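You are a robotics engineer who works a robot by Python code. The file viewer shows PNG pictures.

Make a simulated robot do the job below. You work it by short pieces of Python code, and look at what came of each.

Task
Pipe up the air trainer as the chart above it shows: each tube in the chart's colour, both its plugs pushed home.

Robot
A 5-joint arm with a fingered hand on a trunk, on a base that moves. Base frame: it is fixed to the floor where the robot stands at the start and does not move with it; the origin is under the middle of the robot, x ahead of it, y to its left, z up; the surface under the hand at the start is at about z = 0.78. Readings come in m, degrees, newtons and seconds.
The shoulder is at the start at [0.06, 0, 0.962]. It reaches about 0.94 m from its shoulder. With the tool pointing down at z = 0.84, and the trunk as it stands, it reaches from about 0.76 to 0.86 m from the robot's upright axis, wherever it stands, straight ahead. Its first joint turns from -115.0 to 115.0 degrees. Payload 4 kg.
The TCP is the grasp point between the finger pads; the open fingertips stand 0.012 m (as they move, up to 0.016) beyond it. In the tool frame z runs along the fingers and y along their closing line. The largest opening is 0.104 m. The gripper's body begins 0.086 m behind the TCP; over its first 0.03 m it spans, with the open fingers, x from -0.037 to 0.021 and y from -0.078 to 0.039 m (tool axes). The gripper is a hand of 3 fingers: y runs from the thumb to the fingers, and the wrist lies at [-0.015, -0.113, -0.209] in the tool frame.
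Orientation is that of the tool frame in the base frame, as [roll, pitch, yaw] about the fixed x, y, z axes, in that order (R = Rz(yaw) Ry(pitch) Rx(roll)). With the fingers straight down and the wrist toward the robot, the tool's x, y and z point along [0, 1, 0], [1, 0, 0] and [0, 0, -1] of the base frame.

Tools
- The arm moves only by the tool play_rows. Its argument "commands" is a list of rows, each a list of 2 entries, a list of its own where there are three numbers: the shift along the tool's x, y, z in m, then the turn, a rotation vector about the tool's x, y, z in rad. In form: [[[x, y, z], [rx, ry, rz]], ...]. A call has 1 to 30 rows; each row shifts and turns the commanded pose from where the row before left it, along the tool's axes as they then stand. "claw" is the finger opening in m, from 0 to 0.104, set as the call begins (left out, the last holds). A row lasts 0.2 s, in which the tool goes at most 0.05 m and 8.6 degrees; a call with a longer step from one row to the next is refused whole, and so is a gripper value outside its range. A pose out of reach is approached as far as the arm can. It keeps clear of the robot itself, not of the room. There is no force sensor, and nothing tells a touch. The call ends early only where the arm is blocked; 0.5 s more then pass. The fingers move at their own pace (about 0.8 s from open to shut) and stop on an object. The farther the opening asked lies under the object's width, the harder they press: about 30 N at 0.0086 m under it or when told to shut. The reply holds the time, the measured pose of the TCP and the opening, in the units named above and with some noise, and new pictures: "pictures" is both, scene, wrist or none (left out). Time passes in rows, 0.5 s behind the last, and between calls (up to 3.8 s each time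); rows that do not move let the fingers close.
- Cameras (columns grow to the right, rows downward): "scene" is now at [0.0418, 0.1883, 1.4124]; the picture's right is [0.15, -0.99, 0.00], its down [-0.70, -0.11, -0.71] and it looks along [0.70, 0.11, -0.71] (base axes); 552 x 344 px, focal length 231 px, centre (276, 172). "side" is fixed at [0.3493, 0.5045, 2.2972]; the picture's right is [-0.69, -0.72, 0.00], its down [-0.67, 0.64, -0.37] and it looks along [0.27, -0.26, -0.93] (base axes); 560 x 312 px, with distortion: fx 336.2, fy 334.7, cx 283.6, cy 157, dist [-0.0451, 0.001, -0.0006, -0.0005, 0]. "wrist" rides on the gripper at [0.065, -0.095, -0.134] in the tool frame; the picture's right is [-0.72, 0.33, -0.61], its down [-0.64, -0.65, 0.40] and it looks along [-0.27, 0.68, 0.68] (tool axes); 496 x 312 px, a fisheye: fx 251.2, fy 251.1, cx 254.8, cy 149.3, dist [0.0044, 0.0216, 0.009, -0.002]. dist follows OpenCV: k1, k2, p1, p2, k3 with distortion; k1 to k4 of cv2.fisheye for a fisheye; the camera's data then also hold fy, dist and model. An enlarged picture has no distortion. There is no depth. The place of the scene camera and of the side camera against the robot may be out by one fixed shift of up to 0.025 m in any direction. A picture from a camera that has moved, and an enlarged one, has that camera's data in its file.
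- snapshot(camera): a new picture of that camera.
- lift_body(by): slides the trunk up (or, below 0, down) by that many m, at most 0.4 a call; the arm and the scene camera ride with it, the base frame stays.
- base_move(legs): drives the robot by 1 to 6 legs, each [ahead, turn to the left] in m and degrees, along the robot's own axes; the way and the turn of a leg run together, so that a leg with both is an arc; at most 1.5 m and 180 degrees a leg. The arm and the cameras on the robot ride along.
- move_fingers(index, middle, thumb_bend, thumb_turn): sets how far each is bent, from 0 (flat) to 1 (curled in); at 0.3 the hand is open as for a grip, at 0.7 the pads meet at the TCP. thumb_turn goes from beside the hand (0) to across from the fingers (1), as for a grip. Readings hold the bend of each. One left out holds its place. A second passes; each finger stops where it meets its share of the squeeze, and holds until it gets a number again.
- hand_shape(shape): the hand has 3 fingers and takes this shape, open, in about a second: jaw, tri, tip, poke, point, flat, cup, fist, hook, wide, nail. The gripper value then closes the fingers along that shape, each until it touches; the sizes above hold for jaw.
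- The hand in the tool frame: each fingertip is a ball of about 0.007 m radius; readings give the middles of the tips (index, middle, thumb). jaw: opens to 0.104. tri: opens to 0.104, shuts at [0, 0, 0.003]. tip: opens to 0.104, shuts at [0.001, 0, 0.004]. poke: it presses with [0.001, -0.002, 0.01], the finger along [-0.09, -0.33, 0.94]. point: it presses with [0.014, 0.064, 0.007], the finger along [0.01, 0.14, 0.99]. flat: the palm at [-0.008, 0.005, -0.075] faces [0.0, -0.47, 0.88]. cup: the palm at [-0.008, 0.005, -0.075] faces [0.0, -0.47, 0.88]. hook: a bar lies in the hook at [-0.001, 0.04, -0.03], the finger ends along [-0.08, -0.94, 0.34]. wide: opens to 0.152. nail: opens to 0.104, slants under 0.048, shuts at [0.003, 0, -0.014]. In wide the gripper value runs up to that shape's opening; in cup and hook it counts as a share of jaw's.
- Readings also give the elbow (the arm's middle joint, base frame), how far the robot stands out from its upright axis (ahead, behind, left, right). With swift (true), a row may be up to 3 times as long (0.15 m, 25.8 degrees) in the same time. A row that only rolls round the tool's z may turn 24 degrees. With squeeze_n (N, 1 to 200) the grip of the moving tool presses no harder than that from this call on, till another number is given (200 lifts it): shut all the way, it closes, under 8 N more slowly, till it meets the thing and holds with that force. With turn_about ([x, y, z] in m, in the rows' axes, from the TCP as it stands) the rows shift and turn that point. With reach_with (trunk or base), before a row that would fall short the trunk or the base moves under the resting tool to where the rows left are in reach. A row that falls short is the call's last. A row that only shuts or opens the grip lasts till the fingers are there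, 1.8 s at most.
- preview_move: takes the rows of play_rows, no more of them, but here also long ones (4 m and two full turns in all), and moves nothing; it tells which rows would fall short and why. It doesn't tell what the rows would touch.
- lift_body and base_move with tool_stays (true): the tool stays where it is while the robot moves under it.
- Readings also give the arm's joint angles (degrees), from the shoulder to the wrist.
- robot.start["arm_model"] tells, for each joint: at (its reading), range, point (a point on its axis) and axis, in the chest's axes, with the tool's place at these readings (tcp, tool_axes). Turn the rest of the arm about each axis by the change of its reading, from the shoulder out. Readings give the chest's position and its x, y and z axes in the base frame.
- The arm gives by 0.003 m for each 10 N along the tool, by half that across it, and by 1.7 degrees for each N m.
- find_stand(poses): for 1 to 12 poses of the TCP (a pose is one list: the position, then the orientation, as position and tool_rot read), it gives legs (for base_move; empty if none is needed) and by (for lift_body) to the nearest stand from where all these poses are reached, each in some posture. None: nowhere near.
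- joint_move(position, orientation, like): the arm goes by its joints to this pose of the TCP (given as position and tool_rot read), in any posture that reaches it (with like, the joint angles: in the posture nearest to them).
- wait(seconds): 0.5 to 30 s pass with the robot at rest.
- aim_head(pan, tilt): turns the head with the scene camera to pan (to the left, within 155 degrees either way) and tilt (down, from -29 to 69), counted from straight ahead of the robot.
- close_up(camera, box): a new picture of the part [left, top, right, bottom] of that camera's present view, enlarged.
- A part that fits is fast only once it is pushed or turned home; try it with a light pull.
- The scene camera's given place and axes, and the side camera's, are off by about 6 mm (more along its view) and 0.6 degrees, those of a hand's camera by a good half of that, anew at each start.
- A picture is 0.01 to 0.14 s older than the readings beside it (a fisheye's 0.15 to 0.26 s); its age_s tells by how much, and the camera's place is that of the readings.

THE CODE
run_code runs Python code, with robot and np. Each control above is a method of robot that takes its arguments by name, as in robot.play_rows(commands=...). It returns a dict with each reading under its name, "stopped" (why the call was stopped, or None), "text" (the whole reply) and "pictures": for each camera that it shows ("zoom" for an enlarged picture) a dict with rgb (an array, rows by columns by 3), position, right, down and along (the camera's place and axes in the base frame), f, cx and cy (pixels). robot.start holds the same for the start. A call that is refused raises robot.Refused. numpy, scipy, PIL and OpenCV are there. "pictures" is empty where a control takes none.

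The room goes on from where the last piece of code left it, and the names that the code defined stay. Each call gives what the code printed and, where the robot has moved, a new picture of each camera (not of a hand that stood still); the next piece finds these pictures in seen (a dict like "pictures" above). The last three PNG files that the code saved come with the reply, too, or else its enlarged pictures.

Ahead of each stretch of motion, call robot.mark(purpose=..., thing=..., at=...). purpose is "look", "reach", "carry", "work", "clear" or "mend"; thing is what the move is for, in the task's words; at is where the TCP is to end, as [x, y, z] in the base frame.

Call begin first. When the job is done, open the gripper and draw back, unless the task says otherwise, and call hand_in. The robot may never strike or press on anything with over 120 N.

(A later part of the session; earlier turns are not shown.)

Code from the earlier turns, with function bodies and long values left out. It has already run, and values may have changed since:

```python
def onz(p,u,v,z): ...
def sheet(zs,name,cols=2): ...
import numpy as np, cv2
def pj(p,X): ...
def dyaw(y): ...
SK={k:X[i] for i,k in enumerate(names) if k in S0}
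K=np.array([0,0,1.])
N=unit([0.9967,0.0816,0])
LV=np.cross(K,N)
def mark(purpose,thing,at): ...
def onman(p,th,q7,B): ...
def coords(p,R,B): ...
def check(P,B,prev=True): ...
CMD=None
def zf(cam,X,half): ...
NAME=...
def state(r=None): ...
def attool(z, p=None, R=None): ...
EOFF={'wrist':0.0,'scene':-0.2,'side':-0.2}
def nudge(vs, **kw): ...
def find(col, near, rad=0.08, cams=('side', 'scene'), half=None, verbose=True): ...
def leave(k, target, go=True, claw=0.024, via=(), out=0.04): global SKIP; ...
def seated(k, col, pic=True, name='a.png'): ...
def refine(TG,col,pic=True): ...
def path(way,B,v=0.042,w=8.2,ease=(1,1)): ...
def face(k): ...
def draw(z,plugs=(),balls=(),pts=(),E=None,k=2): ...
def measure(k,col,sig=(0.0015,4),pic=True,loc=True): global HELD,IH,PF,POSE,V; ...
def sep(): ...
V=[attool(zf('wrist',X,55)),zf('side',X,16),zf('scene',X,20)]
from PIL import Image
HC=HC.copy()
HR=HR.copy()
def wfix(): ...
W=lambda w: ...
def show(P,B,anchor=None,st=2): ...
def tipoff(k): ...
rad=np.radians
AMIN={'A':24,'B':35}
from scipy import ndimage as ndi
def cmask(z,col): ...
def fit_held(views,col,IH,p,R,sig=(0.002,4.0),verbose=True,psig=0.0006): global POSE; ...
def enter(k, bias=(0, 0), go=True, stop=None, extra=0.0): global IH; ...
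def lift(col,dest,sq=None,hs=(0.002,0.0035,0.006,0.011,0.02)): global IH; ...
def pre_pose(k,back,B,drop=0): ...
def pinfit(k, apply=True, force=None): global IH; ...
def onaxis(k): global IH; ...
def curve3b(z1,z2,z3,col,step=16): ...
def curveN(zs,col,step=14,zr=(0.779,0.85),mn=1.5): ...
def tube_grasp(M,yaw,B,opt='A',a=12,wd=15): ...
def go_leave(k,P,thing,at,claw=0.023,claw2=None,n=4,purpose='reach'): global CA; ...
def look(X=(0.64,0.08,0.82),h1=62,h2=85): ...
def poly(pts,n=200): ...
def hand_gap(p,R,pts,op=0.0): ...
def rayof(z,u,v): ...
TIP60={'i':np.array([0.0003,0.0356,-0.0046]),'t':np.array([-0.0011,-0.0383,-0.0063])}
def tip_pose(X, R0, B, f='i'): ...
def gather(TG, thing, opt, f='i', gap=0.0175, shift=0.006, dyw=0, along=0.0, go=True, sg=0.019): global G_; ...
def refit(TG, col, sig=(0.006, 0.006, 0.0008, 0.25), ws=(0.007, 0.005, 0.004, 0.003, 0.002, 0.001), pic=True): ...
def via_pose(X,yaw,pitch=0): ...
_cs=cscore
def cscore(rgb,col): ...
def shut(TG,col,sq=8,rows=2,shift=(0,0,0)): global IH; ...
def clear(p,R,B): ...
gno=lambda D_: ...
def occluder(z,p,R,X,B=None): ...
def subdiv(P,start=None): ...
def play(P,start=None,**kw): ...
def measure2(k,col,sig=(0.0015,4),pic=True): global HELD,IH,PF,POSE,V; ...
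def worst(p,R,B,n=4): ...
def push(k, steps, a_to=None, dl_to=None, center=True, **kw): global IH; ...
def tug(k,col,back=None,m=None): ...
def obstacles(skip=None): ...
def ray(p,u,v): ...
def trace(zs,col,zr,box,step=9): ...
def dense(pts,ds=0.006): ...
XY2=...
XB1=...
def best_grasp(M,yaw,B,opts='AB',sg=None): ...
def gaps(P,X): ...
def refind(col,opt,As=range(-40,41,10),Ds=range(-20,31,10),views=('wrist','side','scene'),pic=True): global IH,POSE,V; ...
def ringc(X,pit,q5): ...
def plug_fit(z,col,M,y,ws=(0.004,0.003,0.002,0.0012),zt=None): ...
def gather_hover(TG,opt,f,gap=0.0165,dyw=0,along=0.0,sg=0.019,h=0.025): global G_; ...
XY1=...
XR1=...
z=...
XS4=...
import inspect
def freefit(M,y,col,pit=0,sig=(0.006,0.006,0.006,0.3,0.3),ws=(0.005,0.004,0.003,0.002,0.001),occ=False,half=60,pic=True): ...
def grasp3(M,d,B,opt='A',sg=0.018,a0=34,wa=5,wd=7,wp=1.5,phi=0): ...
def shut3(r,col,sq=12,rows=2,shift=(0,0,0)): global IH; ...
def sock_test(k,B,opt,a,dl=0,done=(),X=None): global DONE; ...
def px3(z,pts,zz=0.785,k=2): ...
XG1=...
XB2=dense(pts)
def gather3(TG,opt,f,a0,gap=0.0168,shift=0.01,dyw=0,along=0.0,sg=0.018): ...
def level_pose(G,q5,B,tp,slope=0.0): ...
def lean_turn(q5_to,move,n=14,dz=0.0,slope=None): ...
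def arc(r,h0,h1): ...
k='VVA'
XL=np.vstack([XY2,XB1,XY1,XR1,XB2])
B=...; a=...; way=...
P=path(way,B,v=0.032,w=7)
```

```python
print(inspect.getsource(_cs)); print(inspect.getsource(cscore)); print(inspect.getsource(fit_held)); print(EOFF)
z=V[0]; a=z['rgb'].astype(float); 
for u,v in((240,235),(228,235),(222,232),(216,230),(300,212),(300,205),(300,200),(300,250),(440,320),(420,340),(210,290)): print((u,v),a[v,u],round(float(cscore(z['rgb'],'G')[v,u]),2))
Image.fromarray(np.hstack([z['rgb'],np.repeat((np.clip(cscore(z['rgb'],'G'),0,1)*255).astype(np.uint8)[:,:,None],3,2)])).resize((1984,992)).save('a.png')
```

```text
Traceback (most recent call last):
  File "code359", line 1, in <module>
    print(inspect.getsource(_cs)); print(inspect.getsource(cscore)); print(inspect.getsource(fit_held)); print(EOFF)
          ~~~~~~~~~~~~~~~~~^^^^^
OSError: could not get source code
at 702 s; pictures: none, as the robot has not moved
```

```python
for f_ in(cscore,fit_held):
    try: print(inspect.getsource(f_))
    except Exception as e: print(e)
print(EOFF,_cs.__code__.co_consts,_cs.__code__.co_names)
z=V[0]; a=z['rgb'].astype(float); sc=cscore(z['rgb'],'G')
for u,v in((240,235),(232,235),(228,235),(224,233),(220,232),(216,230),(300,215),(300,210),(300,205),(300,200),(300,250),(440,320),(420,340),(210,290)): print((u,v),a[v,u],round(float(sc[v,u]),2))
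Image.fromarray(np.hstack([z['rgb'],np.repeat((np.clip(sc,0,1)*255).astype(np.uint8)[:,:,None],3,2)])).resize((1984,992)).save('a.png')
```

```text
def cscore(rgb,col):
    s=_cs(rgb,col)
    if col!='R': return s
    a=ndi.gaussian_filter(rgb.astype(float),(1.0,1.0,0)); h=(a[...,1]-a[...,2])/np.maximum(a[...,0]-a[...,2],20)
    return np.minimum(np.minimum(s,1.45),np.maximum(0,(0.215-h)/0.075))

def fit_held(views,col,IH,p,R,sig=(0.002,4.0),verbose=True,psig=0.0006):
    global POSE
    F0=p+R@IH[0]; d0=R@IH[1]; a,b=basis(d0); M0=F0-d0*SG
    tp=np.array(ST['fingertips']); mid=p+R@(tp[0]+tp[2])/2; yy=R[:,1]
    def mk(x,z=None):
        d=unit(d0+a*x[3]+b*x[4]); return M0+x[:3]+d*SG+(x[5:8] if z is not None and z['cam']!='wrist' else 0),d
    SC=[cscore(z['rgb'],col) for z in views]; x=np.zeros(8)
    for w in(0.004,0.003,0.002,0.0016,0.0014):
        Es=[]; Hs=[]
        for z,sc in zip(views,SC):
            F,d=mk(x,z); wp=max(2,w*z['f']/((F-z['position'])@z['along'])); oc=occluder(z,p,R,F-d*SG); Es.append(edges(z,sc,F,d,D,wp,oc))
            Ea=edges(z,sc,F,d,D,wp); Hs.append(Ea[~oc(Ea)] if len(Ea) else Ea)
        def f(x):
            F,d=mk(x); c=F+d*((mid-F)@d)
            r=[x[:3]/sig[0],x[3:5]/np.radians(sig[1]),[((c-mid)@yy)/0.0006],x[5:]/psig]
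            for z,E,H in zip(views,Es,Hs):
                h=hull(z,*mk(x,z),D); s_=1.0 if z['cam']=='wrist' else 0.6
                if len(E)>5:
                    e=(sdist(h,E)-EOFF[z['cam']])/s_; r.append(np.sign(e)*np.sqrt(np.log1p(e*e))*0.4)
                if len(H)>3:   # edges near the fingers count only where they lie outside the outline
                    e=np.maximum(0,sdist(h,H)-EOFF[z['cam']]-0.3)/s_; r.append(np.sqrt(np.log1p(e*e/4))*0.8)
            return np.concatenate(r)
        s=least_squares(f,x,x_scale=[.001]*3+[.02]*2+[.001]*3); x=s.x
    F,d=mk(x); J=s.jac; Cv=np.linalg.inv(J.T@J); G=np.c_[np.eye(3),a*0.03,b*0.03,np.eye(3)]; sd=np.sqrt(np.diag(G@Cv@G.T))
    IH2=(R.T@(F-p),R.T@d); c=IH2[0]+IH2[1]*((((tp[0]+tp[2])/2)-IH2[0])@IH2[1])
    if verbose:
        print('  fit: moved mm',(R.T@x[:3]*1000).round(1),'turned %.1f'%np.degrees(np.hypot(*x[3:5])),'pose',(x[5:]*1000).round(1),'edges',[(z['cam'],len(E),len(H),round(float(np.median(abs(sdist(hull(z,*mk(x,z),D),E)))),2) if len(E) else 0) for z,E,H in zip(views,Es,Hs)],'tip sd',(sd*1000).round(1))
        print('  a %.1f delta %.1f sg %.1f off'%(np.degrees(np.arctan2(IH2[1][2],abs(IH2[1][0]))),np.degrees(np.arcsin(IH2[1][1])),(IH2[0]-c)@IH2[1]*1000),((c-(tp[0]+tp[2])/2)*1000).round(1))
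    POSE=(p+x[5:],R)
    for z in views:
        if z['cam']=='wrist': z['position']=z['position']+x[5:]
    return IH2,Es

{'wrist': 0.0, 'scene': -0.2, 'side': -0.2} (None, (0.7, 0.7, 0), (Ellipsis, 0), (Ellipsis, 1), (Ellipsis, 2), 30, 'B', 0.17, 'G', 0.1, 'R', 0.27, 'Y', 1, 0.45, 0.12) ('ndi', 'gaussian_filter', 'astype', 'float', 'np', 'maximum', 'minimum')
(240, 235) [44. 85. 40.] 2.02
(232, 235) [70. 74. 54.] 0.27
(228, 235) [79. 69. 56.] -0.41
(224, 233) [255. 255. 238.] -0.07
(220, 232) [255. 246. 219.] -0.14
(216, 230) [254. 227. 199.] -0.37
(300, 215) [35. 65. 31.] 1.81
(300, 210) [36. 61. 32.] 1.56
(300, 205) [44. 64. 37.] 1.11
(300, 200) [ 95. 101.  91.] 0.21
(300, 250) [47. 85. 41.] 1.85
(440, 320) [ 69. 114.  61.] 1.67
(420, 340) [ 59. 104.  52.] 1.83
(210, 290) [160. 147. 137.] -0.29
at 702 s; pictures: a.png
```

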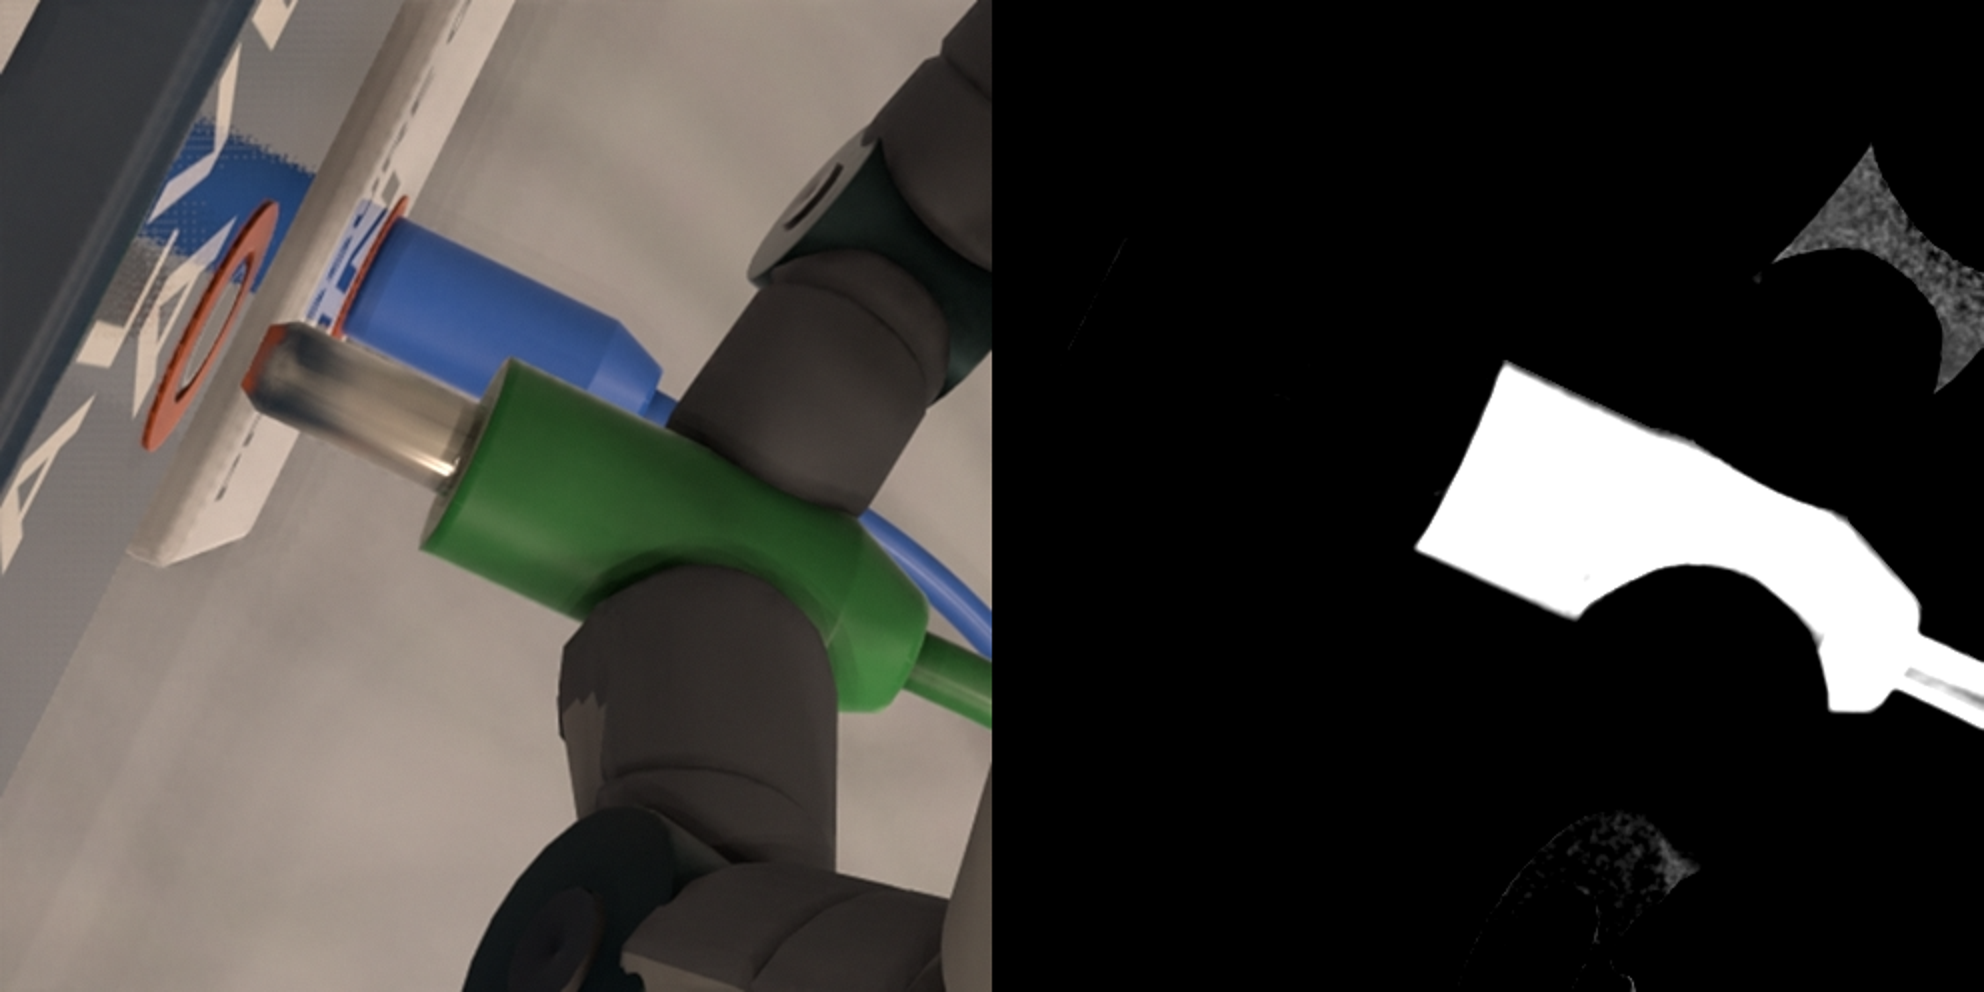

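```python
enter(k); onaxis(k); print(face(k).round(1),tipoff(k).round(1))
nudge([[2.5,0,0]]*3); wfix(); measure(k,'G',sig=(0.0015,3))
```

```text
rows 3 min table 0.129 panel 0.009 far 0.000 qmin [ 11.  38. 110.  15.  89.] qmax [ 11.  38. 111.  15.  89.]
every row is in reach
  t 703.4 p [ 0.8248 -0.0412  0.9219] q [ 11.  38. 110.  15.  89.] sep 21.6 give mm [-0.9  1.6 -0.5]
[-10.7   0.7  -0.2] [ 4.3  0.  -0. ]
  t 704.5 p [ 0.8309 -0.0419  0.9214] q [ 11.  39. 108.  16.  89.] sep 22.2 give mm [-2.4  0.4 -0.9]
  localize [('VPV', 2.0)] shift mm [ 0.4 -0.4 -0.1] deg [ 0.01  0.01 -0.  ] res [-0.  -0.1]
  fit: moved mm [-1.6  1.2 -1.3] turned 6.4 pose [ 0.  -0.   0.1] edges [('wrist', 67, 2, 1.06), ('side', 17, 22, 0.48), ('scene', 37, 8, 1.04)] tip sd [0.3 0.3 0.8]
  a 24.5 delta -1.8 sg 15.5 off [-0.2 -0.   0.4]
  tip off [ 8.7  0.2 -2.3] face off [-6.3 -0.5 -1.7] dir deg [ 2.9 -2.3]
at 705 s; pictures: scene, wrist, side, a.png
```

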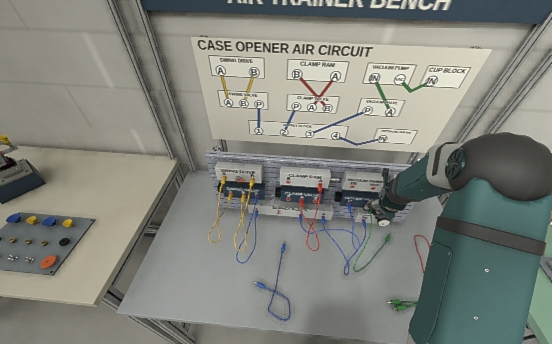

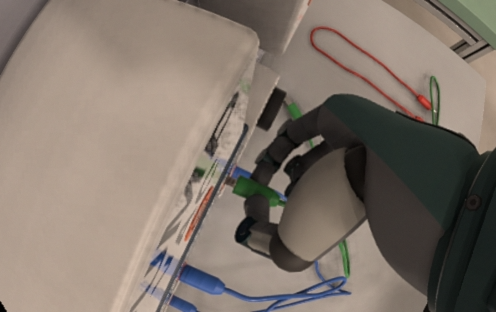

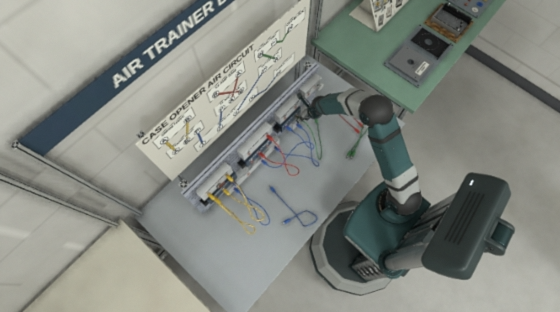

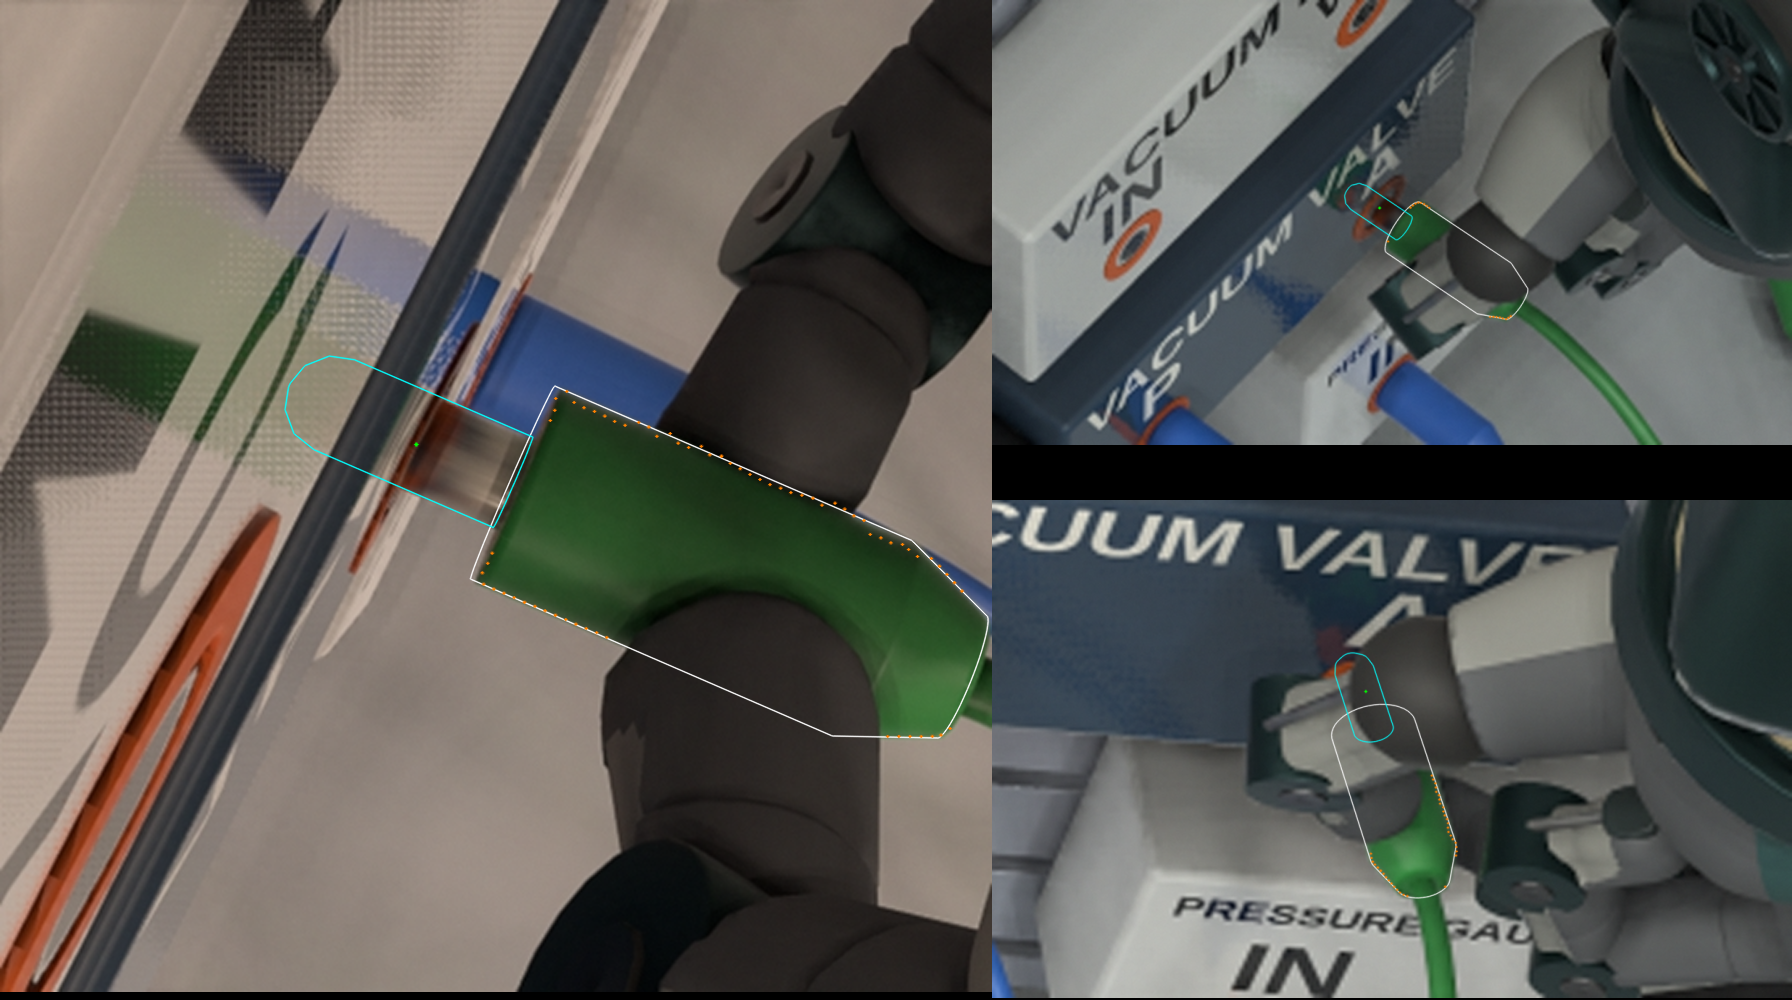

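```python
print(np.round(clear(*state()[:2],B)[:2],4))
push(k,[1.5,3.2,3.3,3.3],a_to=29,claw=0.0,squeeze_n=27); wfix(); measure(k,'G',sig=(0.002,3)); print(np.round(clear(*state()[:2],B)[:2],4))
```

```text
[0.1281 0.0065]
  t 705.9 p [ 0.8404 -0.0395  0.9206] q [ 10.  39. 111.   7.  95.] sep 20.0 give mm [-6.   1.3 -2.9]
  localize [] shift mm [0. 0. 0.] deg [0. 0. 0.] res []
  fit: moved mm [-0.5 -0.7 -1.3] turned 1.8 pose [-0.1 -0.7  0.3] edges [('wrist', 69, 2, 1.17), ('side', 29, 17, 0.35), ('scene', 26, 14, 1.09)] tip sd [0.2 0.3 0.8]
  a 30.0 delta 0.8 sg 15.5 off [ 0.4 -0.5 -0.7]
  tip off [14.8 -0.2 -2. ] face off [-0.2  0.  -1.5] dir deg [-1.  -1.8]
[0.1264 0.0097]
at 706 s; pictures: scene, wrist, side, a.png
```

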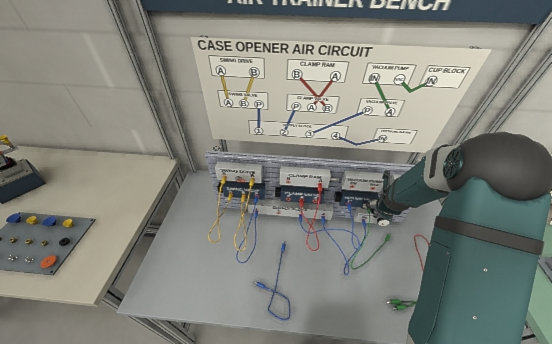

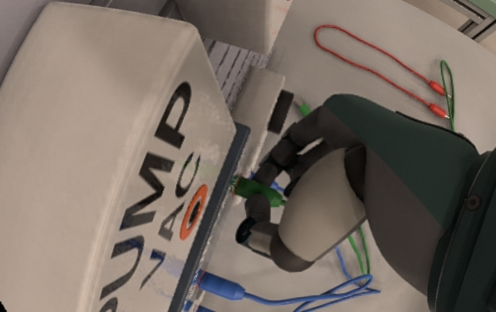

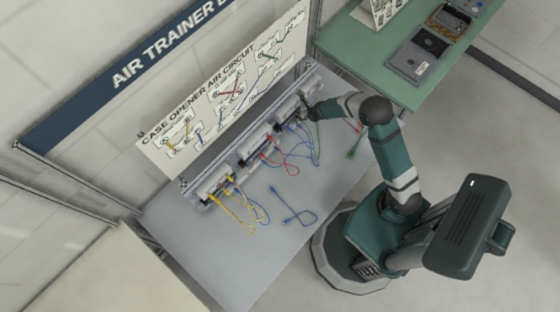

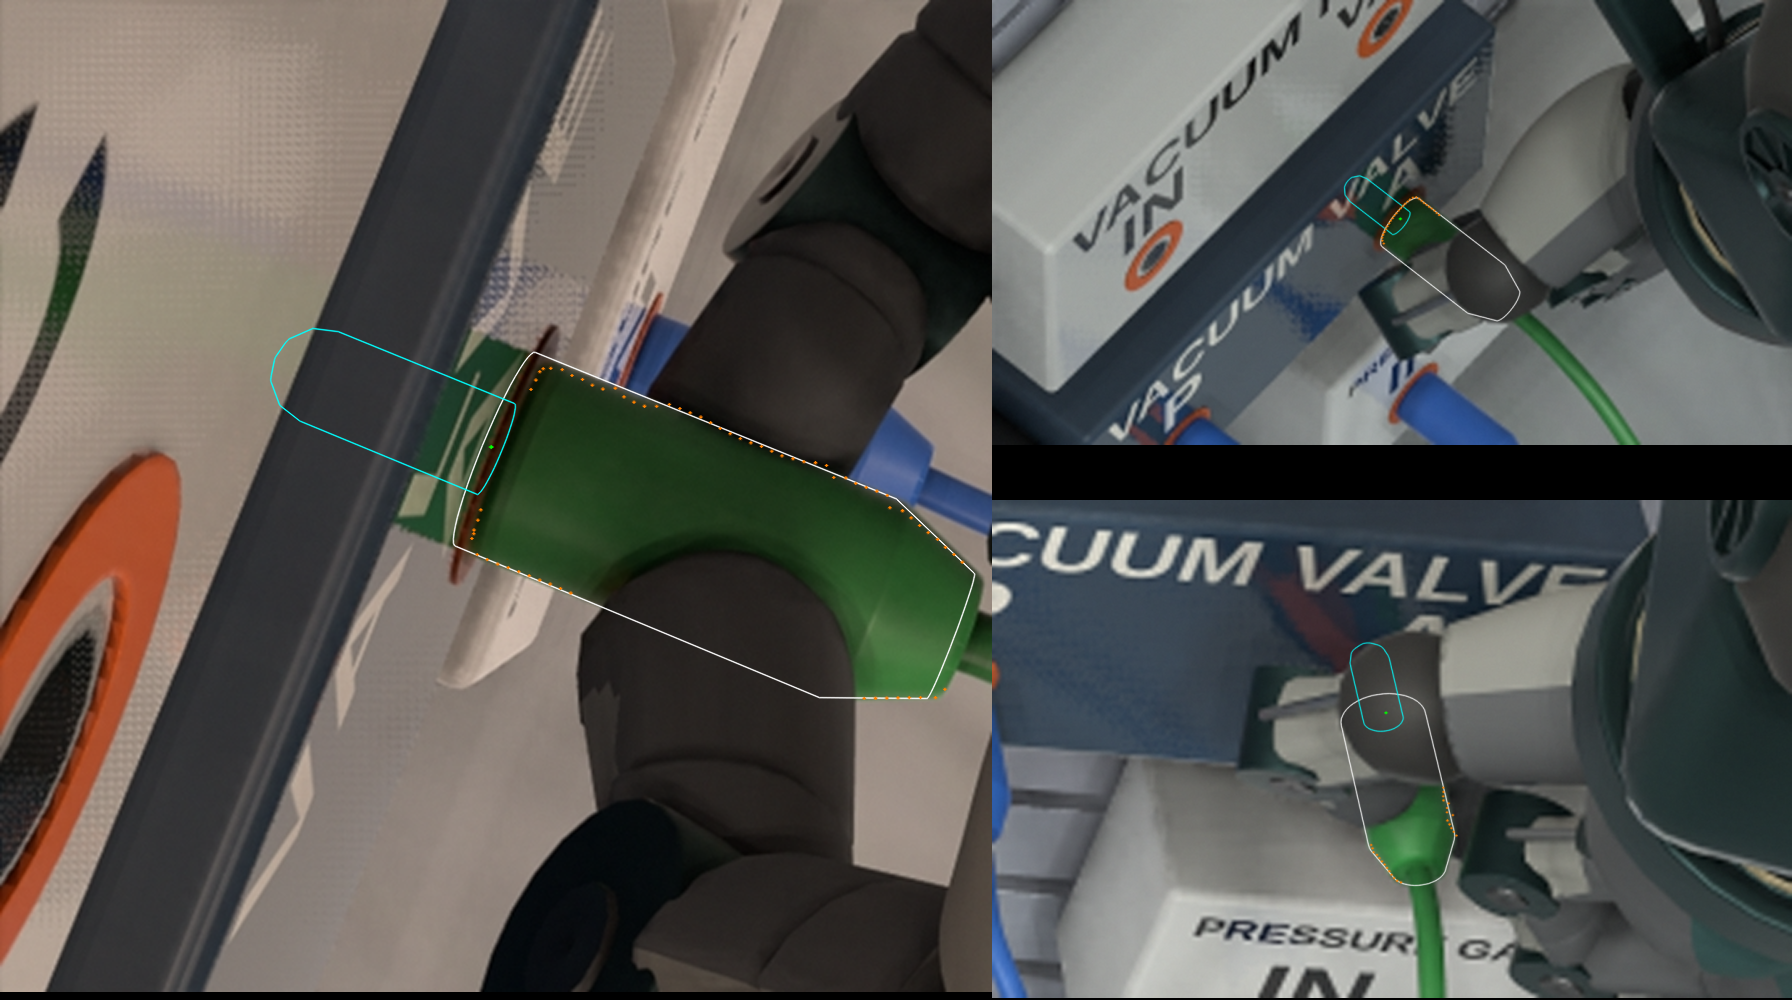

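```python
z=attool(zf('wrist',SK[k]-N*0.002,17)); a=(255*(z['rgb']/255.)**0.55).astype(np.uint8); sheet([{'rgb':cv2.resize(a,None,fx=2,fy=2,interpolation=cv2.INTER_CUBIC)}],'a.png',1)
```

```text
at 706 s; pictures: a.png
```

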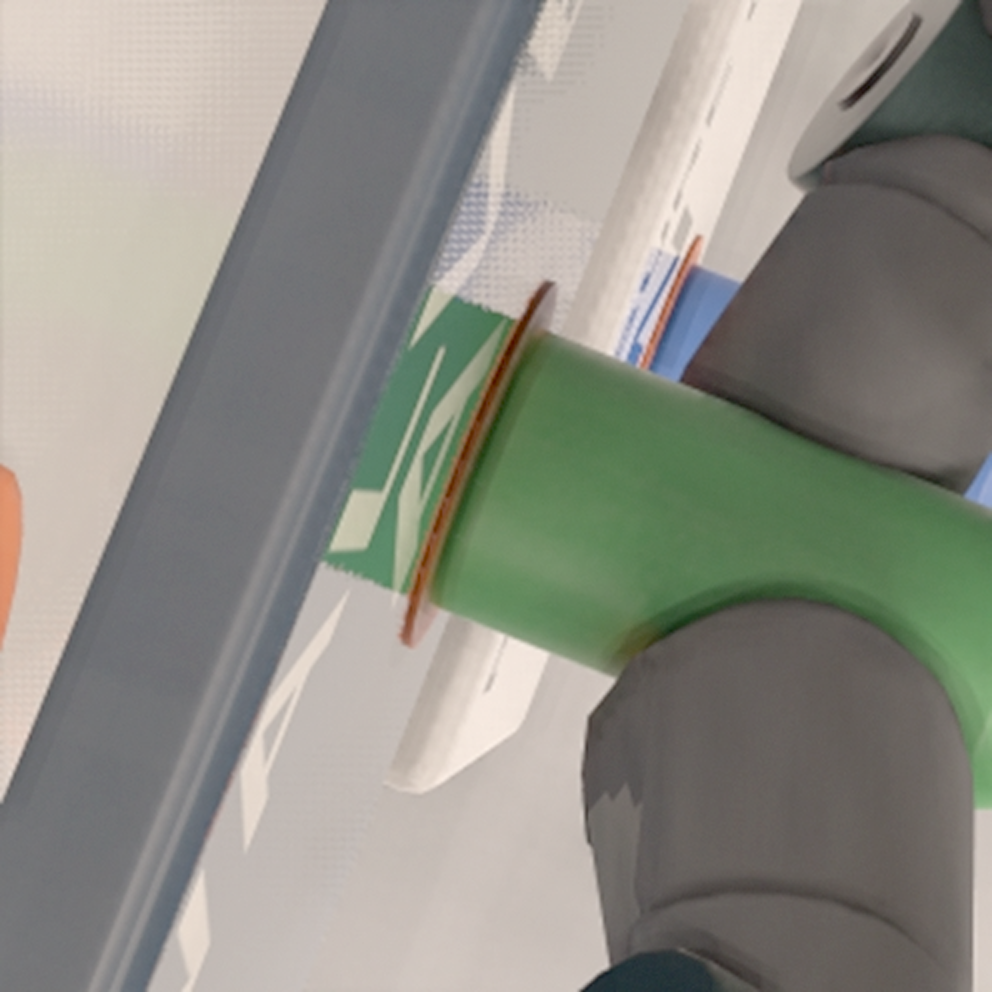

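```python
def gapview(k,name='a.png'):
    z=attool(zf('wrist',SK[k]-N*0.002,17)); a=(255*(z['rgb']/255.)**0.55).astype(np.uint8); sheet([{'rgb':a}],name,1)
tug(k,'G',back=12,m=measure); gapview(k)
X=np.array((0.70,-0.15,0.80)); sheet([draw(zf('side',X,55),k=2)],'b.png',1); sheet([draw(zf('scene',X,75),k=2)],'c.png',1)
fs=find('G',np.array([0.77,-0.15,0.788]),rad=0.07)
```

```text
t 706.8 p [ 0.8373 -0.0392  0.9215] q [ 10.  38. 113.   6.  94.] sep 19.4 give mm [ 3.   1.9 -2. ]
  localize [] shift mm [0. 0. 0.] deg [0. 0. 0.] res []
  fit: moved mm [ 2.4 -0.8  0.3] turned 1.3 pose [ 0.1 -0.5  0.3] edges [('wrist', 72, 2, 1.87), ('side', 27, 21, 0.34), ('scene', 32, 5, 0.92)] tip sd [0.2 0.3 0.8]
  a 29.9 delta 2.0 sg 15.6 off [ 0.7 -0.3 -1.2]
  tip off [14.3  0.3 -0.2] face off [-0.7  0.7  0.4] dir deg [-1.7 -2.2]
  holds VVA
  found G scene [ 0.8209 -0.1623  0.788 ] yaw -32.2 good edges 109
at 707 s; pictures: scene, wrist, side, a.png, b.png, c.png
```

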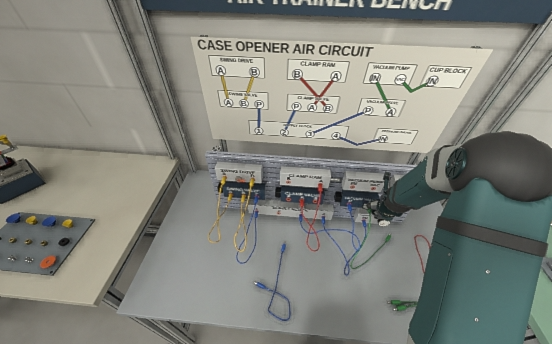

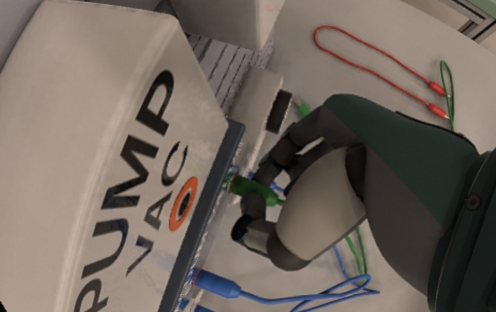

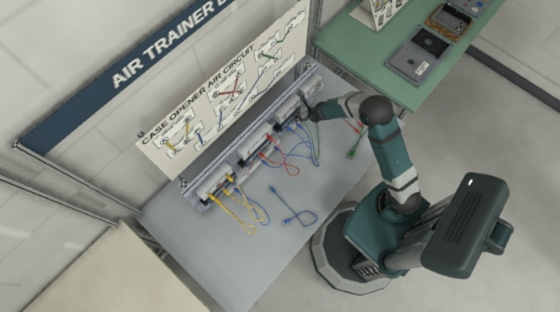

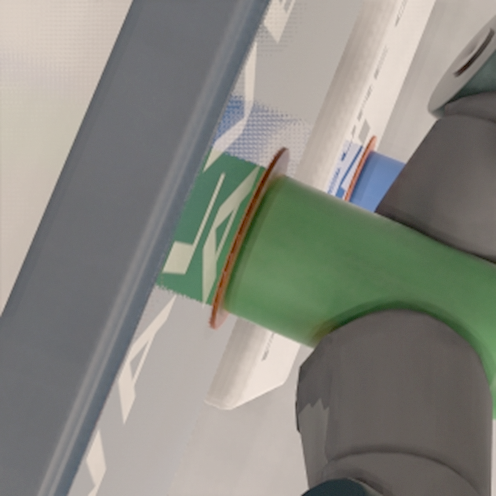

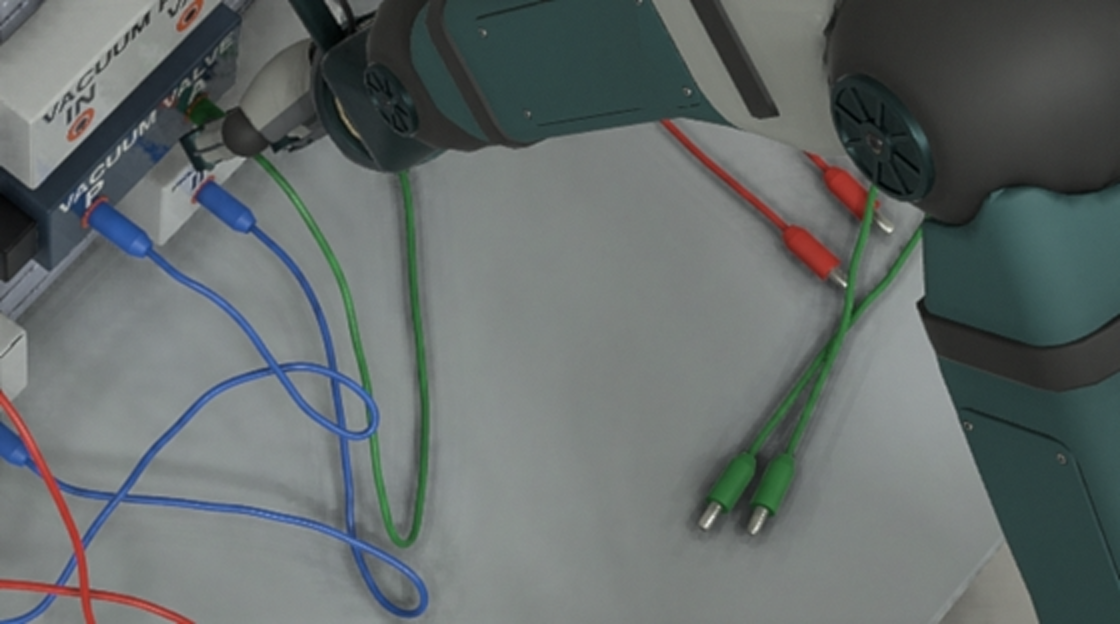

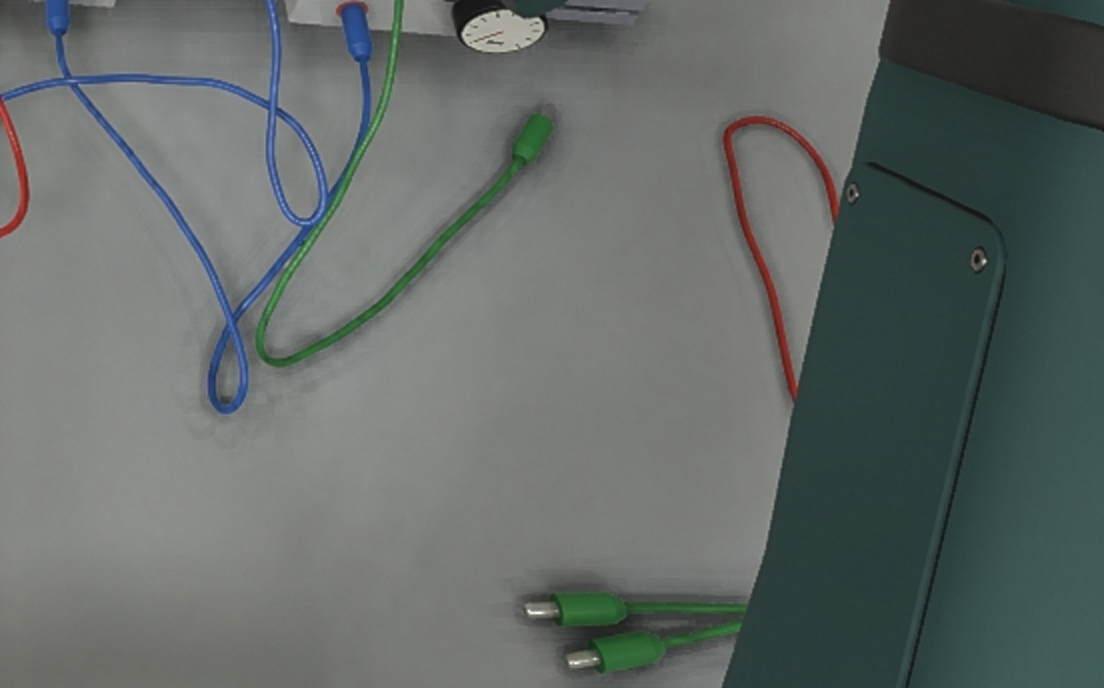

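```python
X=np.array((0.70,-0.15,0.80)); Zs=zf('side',X,55); Zc=zf('scene',X,75)
def epi(za,uv,zb,col,zr=(0.782,0.96)):
    A,Bq=onz(za,uv[0]/2,uv[1]/2,zr[0]),onz(za,uv[0]/2,uv[1]/2,zr[1]); X=A+(Bq-A)*np.linspace(0,1,400)[:,None]
    Dm=ndi.gaussian_filter(ndi.distance_transform_edt(cmask(zb,col)),1.0); s=ndi.map_coordinates(Dm,(pj(zb,X)[:,::-1]-.5).T,order=1)
    i=[j for j in range(400) if s[j]>0.6 and s[j]==s[max(0,j-6):j+7].max()]; return [X[j].round(3) for j in i]
for uv in((290,195),(335,270),(358,350),(372,440),(385,515),(403,545),(422,480),(424,400),(415,300),(406,190)): print(uv,epi(Zs,uv,Zc,'G'))
M=np.array([0.8209,-0.1623,0.788]); z1=zf('scene',M,22); z2=attool(zf('wrist',M,30)); pp=(M+dyaw(rad(-32))*.015,dyaw(rad(-32)))
sheet([draw(z1,plugs=[pp],k=1),draw(z2,plugs=[pp],k=1)],'a.png',2)
```

```text
(290, 195) []
(335, 270) []
(358, 350) []
(372, 440) []
(385, 515) []
(403, 545) [array([ 0.665, -0.004,  0.812])]
(422, 480) [array([ 0.687, -0.043,  0.786])]
(424, 400) [array([ 0.716, -0.075,  0.783])]
(415, 300) [array([ 0.756, -0.109,  0.786])]
(406, 190) [array([ 0.8  , -0.148,  0.788])]
at 707 s; pictures: a.png
```

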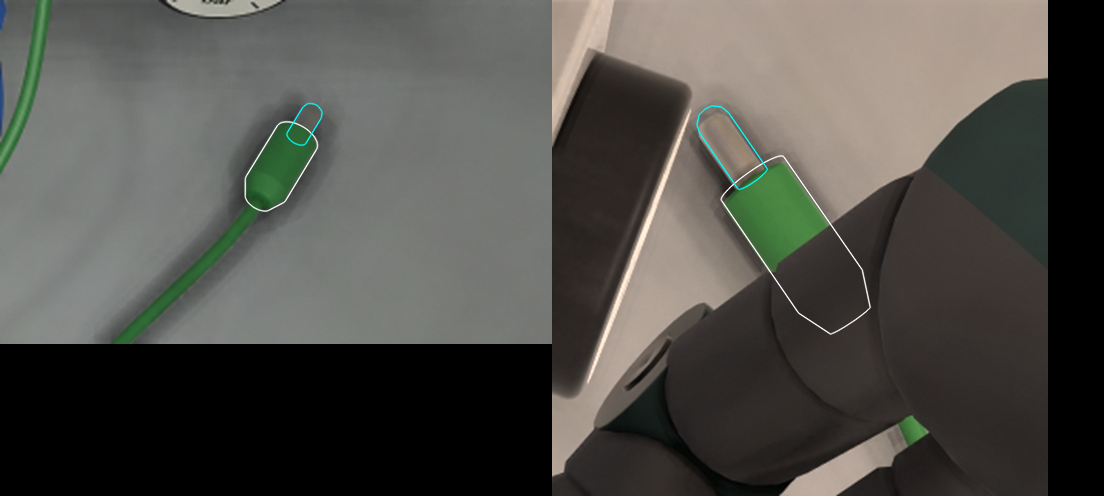

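```python
XG2=dense([SK['VVA']-N*.032,(0.78,-0.052,0.925),(0.745,-0.045,0.895),(0.71,-0.028,0.86),(0.68,-0.012,0.83),(0.665,-0.004,0.812),(0.668,-0.02,0.795),(0.687,-0.043,0.786),(0.716,-0.075,0.785),(0.756,-0.109,0.786),(0.8,-0.148,0.788)])
sheet([draw(Zs,pts=XG2[::3]),draw(Zc,pts=XG2[::3])],'b.png',1)
def HCo(w):
    # the hand's spheres at a wider opening
    f=(w-0.023)/0.037; H=HC.copy()
    H[0]+=f*np.array([-0.0025,0.0167,0.0086]); H[2]+=f*np.array([-0.001,0.012,0.003]); H[3]+=f*np.array([0,0.006,0.0]); H[1]+=f*np.array([-0.003,-0.019,0.0075]); H[5]+=f*np.array([-0.001,-0.015,0.001]); H[6]+=f*np.array([0,-0.007,0]); return H
def gap_o(p,R,X,w):
    C=p+HCo(w)@R.T; d=np.linalg.norm(C[:,None]-X[None],axis=2)-HR[:,None]-0.002; i=np.unravel_index(d.argmin(),d.shape); return round(d.min()*1000),int(i[0])
gc=SK['PG']-LV*0.052; XGA=np.array([gc-N*u+(LV*np.cos(t)+K*np.sin(t))*r for u in(0.0,0.008,0.016) for r in(0.008,0.015,0.021) for t in np.linspace(0,6.28,24)])
XPG=dense([SK['PG'],SK['PG']-N*0.035],0.004)
M,y=np.array([0.8209,-0.1623,0.788]),rad(-32.2); d=dyaw(y); s=np.cross(K,d); B=state()[3]
for th,q5 in((128,-55),(122,-58),(130,-68),(135,-80),(145,-60)):
  for al in(-0.008,-0.016):
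    X0=M+d*al+s*(0.0165 if al>-0.01 else 0.0135)+K*0.002; p_=X0.copy()
    for i in range(4): R_=onman(p_,rad(th),rad(q5),B); p_=X0-R_@TIP60['i']
    print(th,q5,al,p_.round(3),'thumb z %.3f'%(p_+R_@TIP60['t'])[2],'yaw y %.0f'%np.degrees(np.arctan2(R_[1,1],R_[0,1])),'gauge',gap_o(p_,R_,XGA,.06),'green',gap_o(p_,R_,XG2[:-22],.06),'PG',gap_o(p_,R_,np.vstack([XPG,XS4]),.06),'B2',gap_o(p_,R_,XB2,.06),'G1',gap_o(p_,R_,XG1,.06))
```

```text
128 -55 -0.008 [ 0.792 -0.161  0.787] thumb z 0.793 yaw y 24 gauge (-4, 3) green (35, 12) PG (28, 4) B2 (59, 14) G1 (105, 16)
128 -55 -0.016 [ 0.783 -0.16   0.787] thumb z 0.793 yaw y 24 gauge (5, 3) green (34, 12) PG (29, 4) B2 (60, 14) G1 (104, 16)
122 -58 -0.008 [ 0.792 -0.163  0.786] thumb z 0.789 yaw y 26 gauge (0, 3) green (35, 12) PG (26, 4) B2 (56, 14) G1 (91, 16)
122 -58 -0.016 [ 0.784 -0.161  0.786] thumb z 0.789 yaw y 25 gauge (8, 3) green (35, 12) PG (27, 4) B2 (58, 14) G1 (90, 16)
130 -68 -0.008 [ 0.794 -0.166  0.793] thumb z 0.804 yaw y 32 gauge (0, 3) green (33, 12) PG (25, 4) B2 (59, 14) G1 (93, 16)
130 -68 -0.016 [ 0.786 -0.164  0.793] thumb z 0.804 yaw y 32 gauge (8, 3) green (31, 12) PG (26, 4) B2 (59, 14) G1 (91, 16)
135 -80 -0.008 [ 0.799 -0.169  0.799] thumb z 0.816 yaw y 40 gauge (5, 3) green (31, 12) PG (24, 4) B2 (63, 14) G1 (94, 16)
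135 -80 -0.016 [ 0.79  -0.167  0.799] thumb z 0.816 yaw y 40 gauge (13, 3) green (29, 12) PG (25, 4) B2 (62, 14) G1 (92, 16)
145 -60 -0.008 [ 0.793 -0.163  0.796] thumb z 0.812 yaw y 29 gauge (-10, 3) green (37, 12) PG (28, 4) B2 (59, 16) G1 (140, 16)
145 -60 -0.016 [ 0.785 -0.162  0.796] thumb z 0.812 yaw y 29 gauge (-2, 3) green (35, 12) PG (30, 4) B2 (61, 16) G1 (137, 16)
at 707 s; pictures: b.png
```

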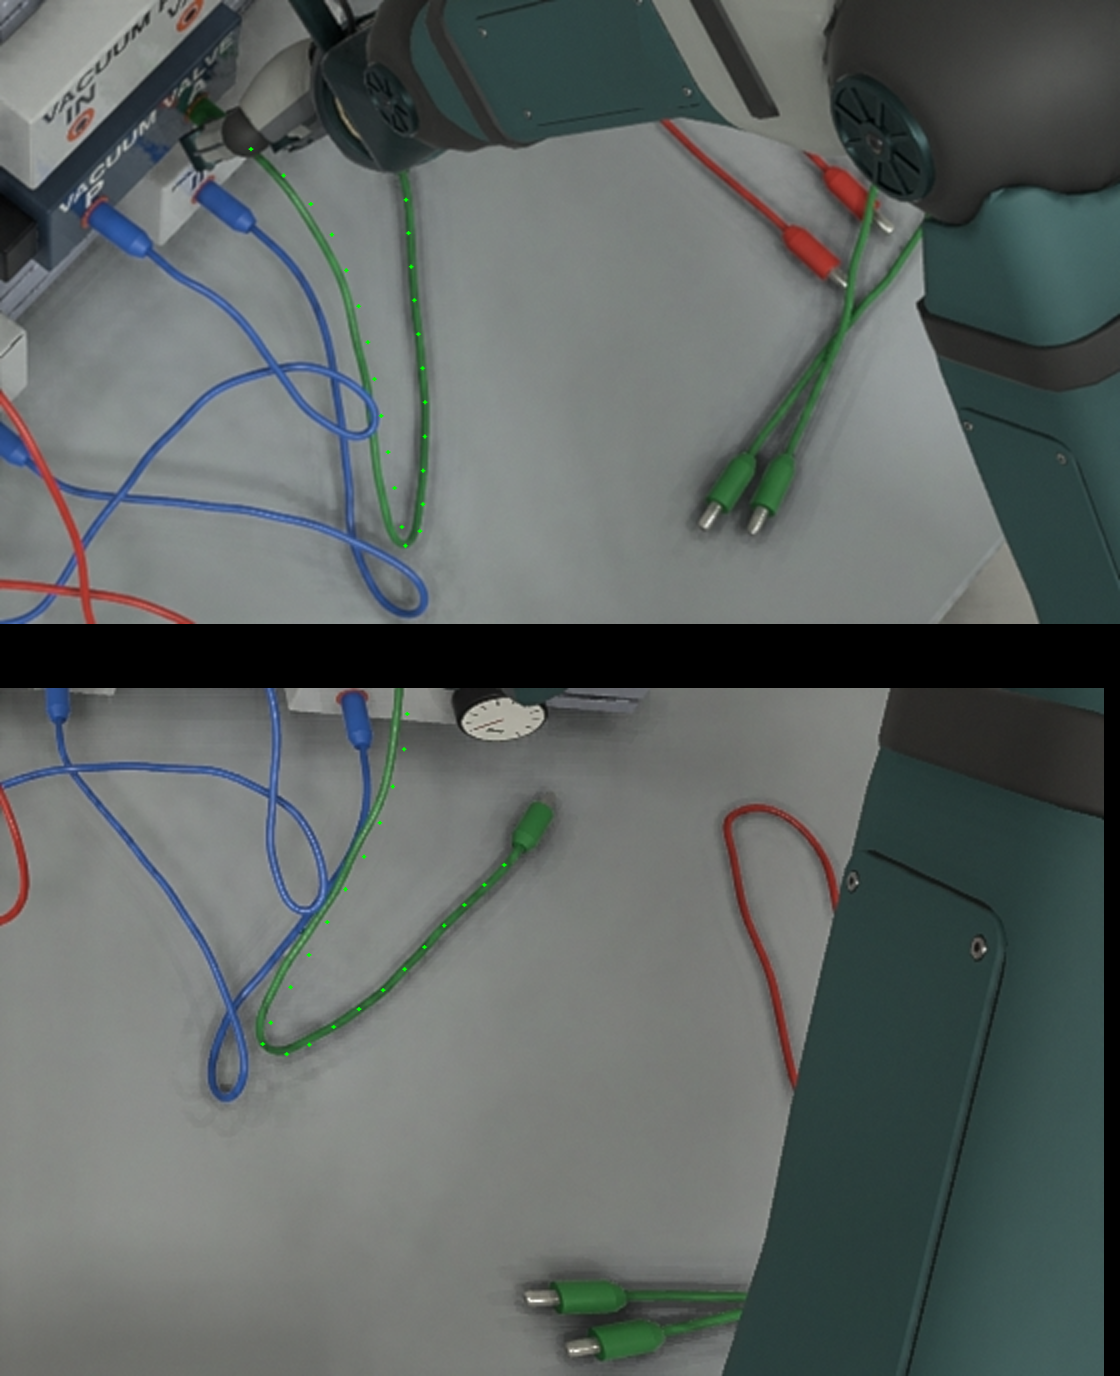

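```python
XG2=dense([SK['VVA']-N*.032,(0.78,-0.046,0.925),(0.745,-0.036,0.895),(0.71,-0.019,0.86),(0.68,-0.005,0.83),(0.665,-0.004,0.812),(0.668,-0.02,0.795),(0.687,-0.043,0.786),(0.716,-0.075,0.785),(0.756,-0.109,0.786),(0.8,-0.148,0.788)])
def tipc(X0,th,q5,f='i',T=None):
    T=TIP60[f] if T is None else T; p_=np.array(X0,float)
    for i in range(4): R_=onman(p_,rad(th),rad(q5),B); p_=X0-R_@T
    return np.r_[p_,rad(th),rad(q5)]
po=lambda c:(c[:3],onman(c[:3],c[3],c[4],B))
X0=M-d*0.008+s*0.0165+K*0.002; c1=tipc(X0,130,-78); print(c1,gap_o(*po(c1),XGA,.06),np.round(clear(*po(c1),B)[:2],3))
ch=c1+np.r_[-N*0.008+K*0.027,0,0]
P=leave(k,ch,go=False,via=[W([0.765,-0.10,0.975,152,60]),W([0.745,-0.155,0.93,142,-25]),W([0.77,-0.17,0.86,133,-70])],out=0.042)
print([gap_o(*x,XG2,.04)[0] for x in P]); print([gap_o(*x,XGA,.06)[0] for x in P]); print([gap_o(*x,XB2,.06)[0] for x in P]); print([round(clear(*x,B)[1]*1000) for x in P])
```

```text
[ 0.7974 -0.1684  0.7967  2.2689 -1.3614] (6, 3) [0.008 0.01 ]
rows 25 min table 0.035 panel 0.007 far 0.000 qmin [ 11.  25. 113. -45. -78.] qmax [ 22.  56. 127.   6.  94.]
every row is in reach
[-1, 13, 36, 53, 62, 69, 73, 77, 81, 85, 88, 92, 96, 100, 99, 96, 89, 80, 72, 61, 48, 39, 36, 33, 25]
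[42, 54, 79, 98, 108, 114, 118, 120, 121, 120, 118, 116, 113, 108, 104, 99, 94, 87, 78, 67, 54, 41, 26, 15, 10]
[30, 38, 63, 80, 88, 94, 95, 98, 100, 104, 107, 111, 116, 120, 125, 130, 136, 129, 121, 110, 99, 90, 78, 71, 68]
[-4, 9, 31, 51, 56, 52, 47, 42, 38, 34, 32, 31, 31, 33, 36, 37, 41, 46, 52, 51, 49, 44, 31, 13, 7]
at 707 s; pictures: scene, wrist, side
```

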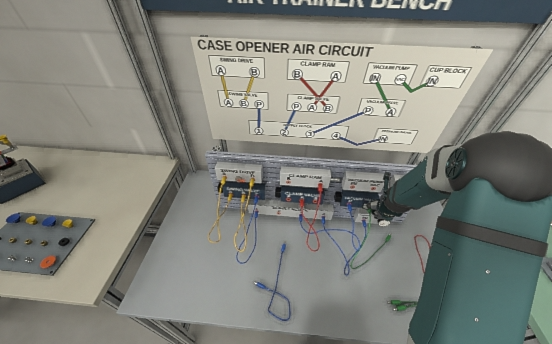

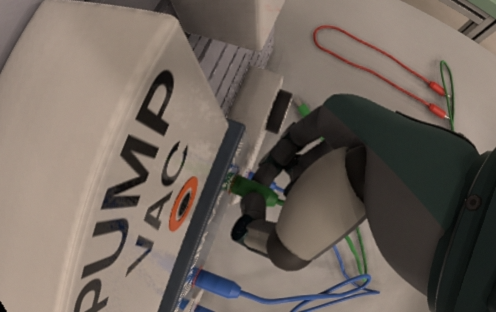

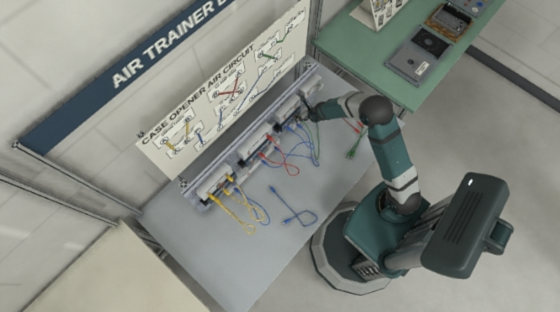

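```python
go_leave(k,P,'second plug of the vacuum valve tube',ch[:3],claw2=0.06)
TG=refine((M,y),'G'); print(TG[0],np.degrees(TG[1])); seated('VVA','G',pic=False)
p,R,q,B=state(); C=p+HCo(.06)@R.T; bl=list(zip(C[:8],HR[:8])); X=np.array([0.81,-0.14,0.82])
sheet([draw(zf('side',X,22),balls=bl,pts=XGA[-24::3],k=2)],'b.png',1); sheet([draw(attool(zf('wrist',C[2],75)),balls=bl,pts=XGA[-24::3],k=2)],'c.png',1)
```

```text
t 713.3 p [ 0.7881 -0.1712  0.8244] q [ 18.  56. 120. -45. -78.] sep 75.7 give mm [-1.4 -2.1  0.8]
  refine mm [-0.8  1.3 -3.2] deg 1.4 edges 105 res 0.98
[ 0.8201 -0.161   0.7848] -30.815636998785738
  seated VVA [('side', [0.2, 0.3], 45), ('scene', [-0.5, 0.2], 74)]
at 713 s; pictures: scene, wrist, side, a.png, b.png, c.png
```

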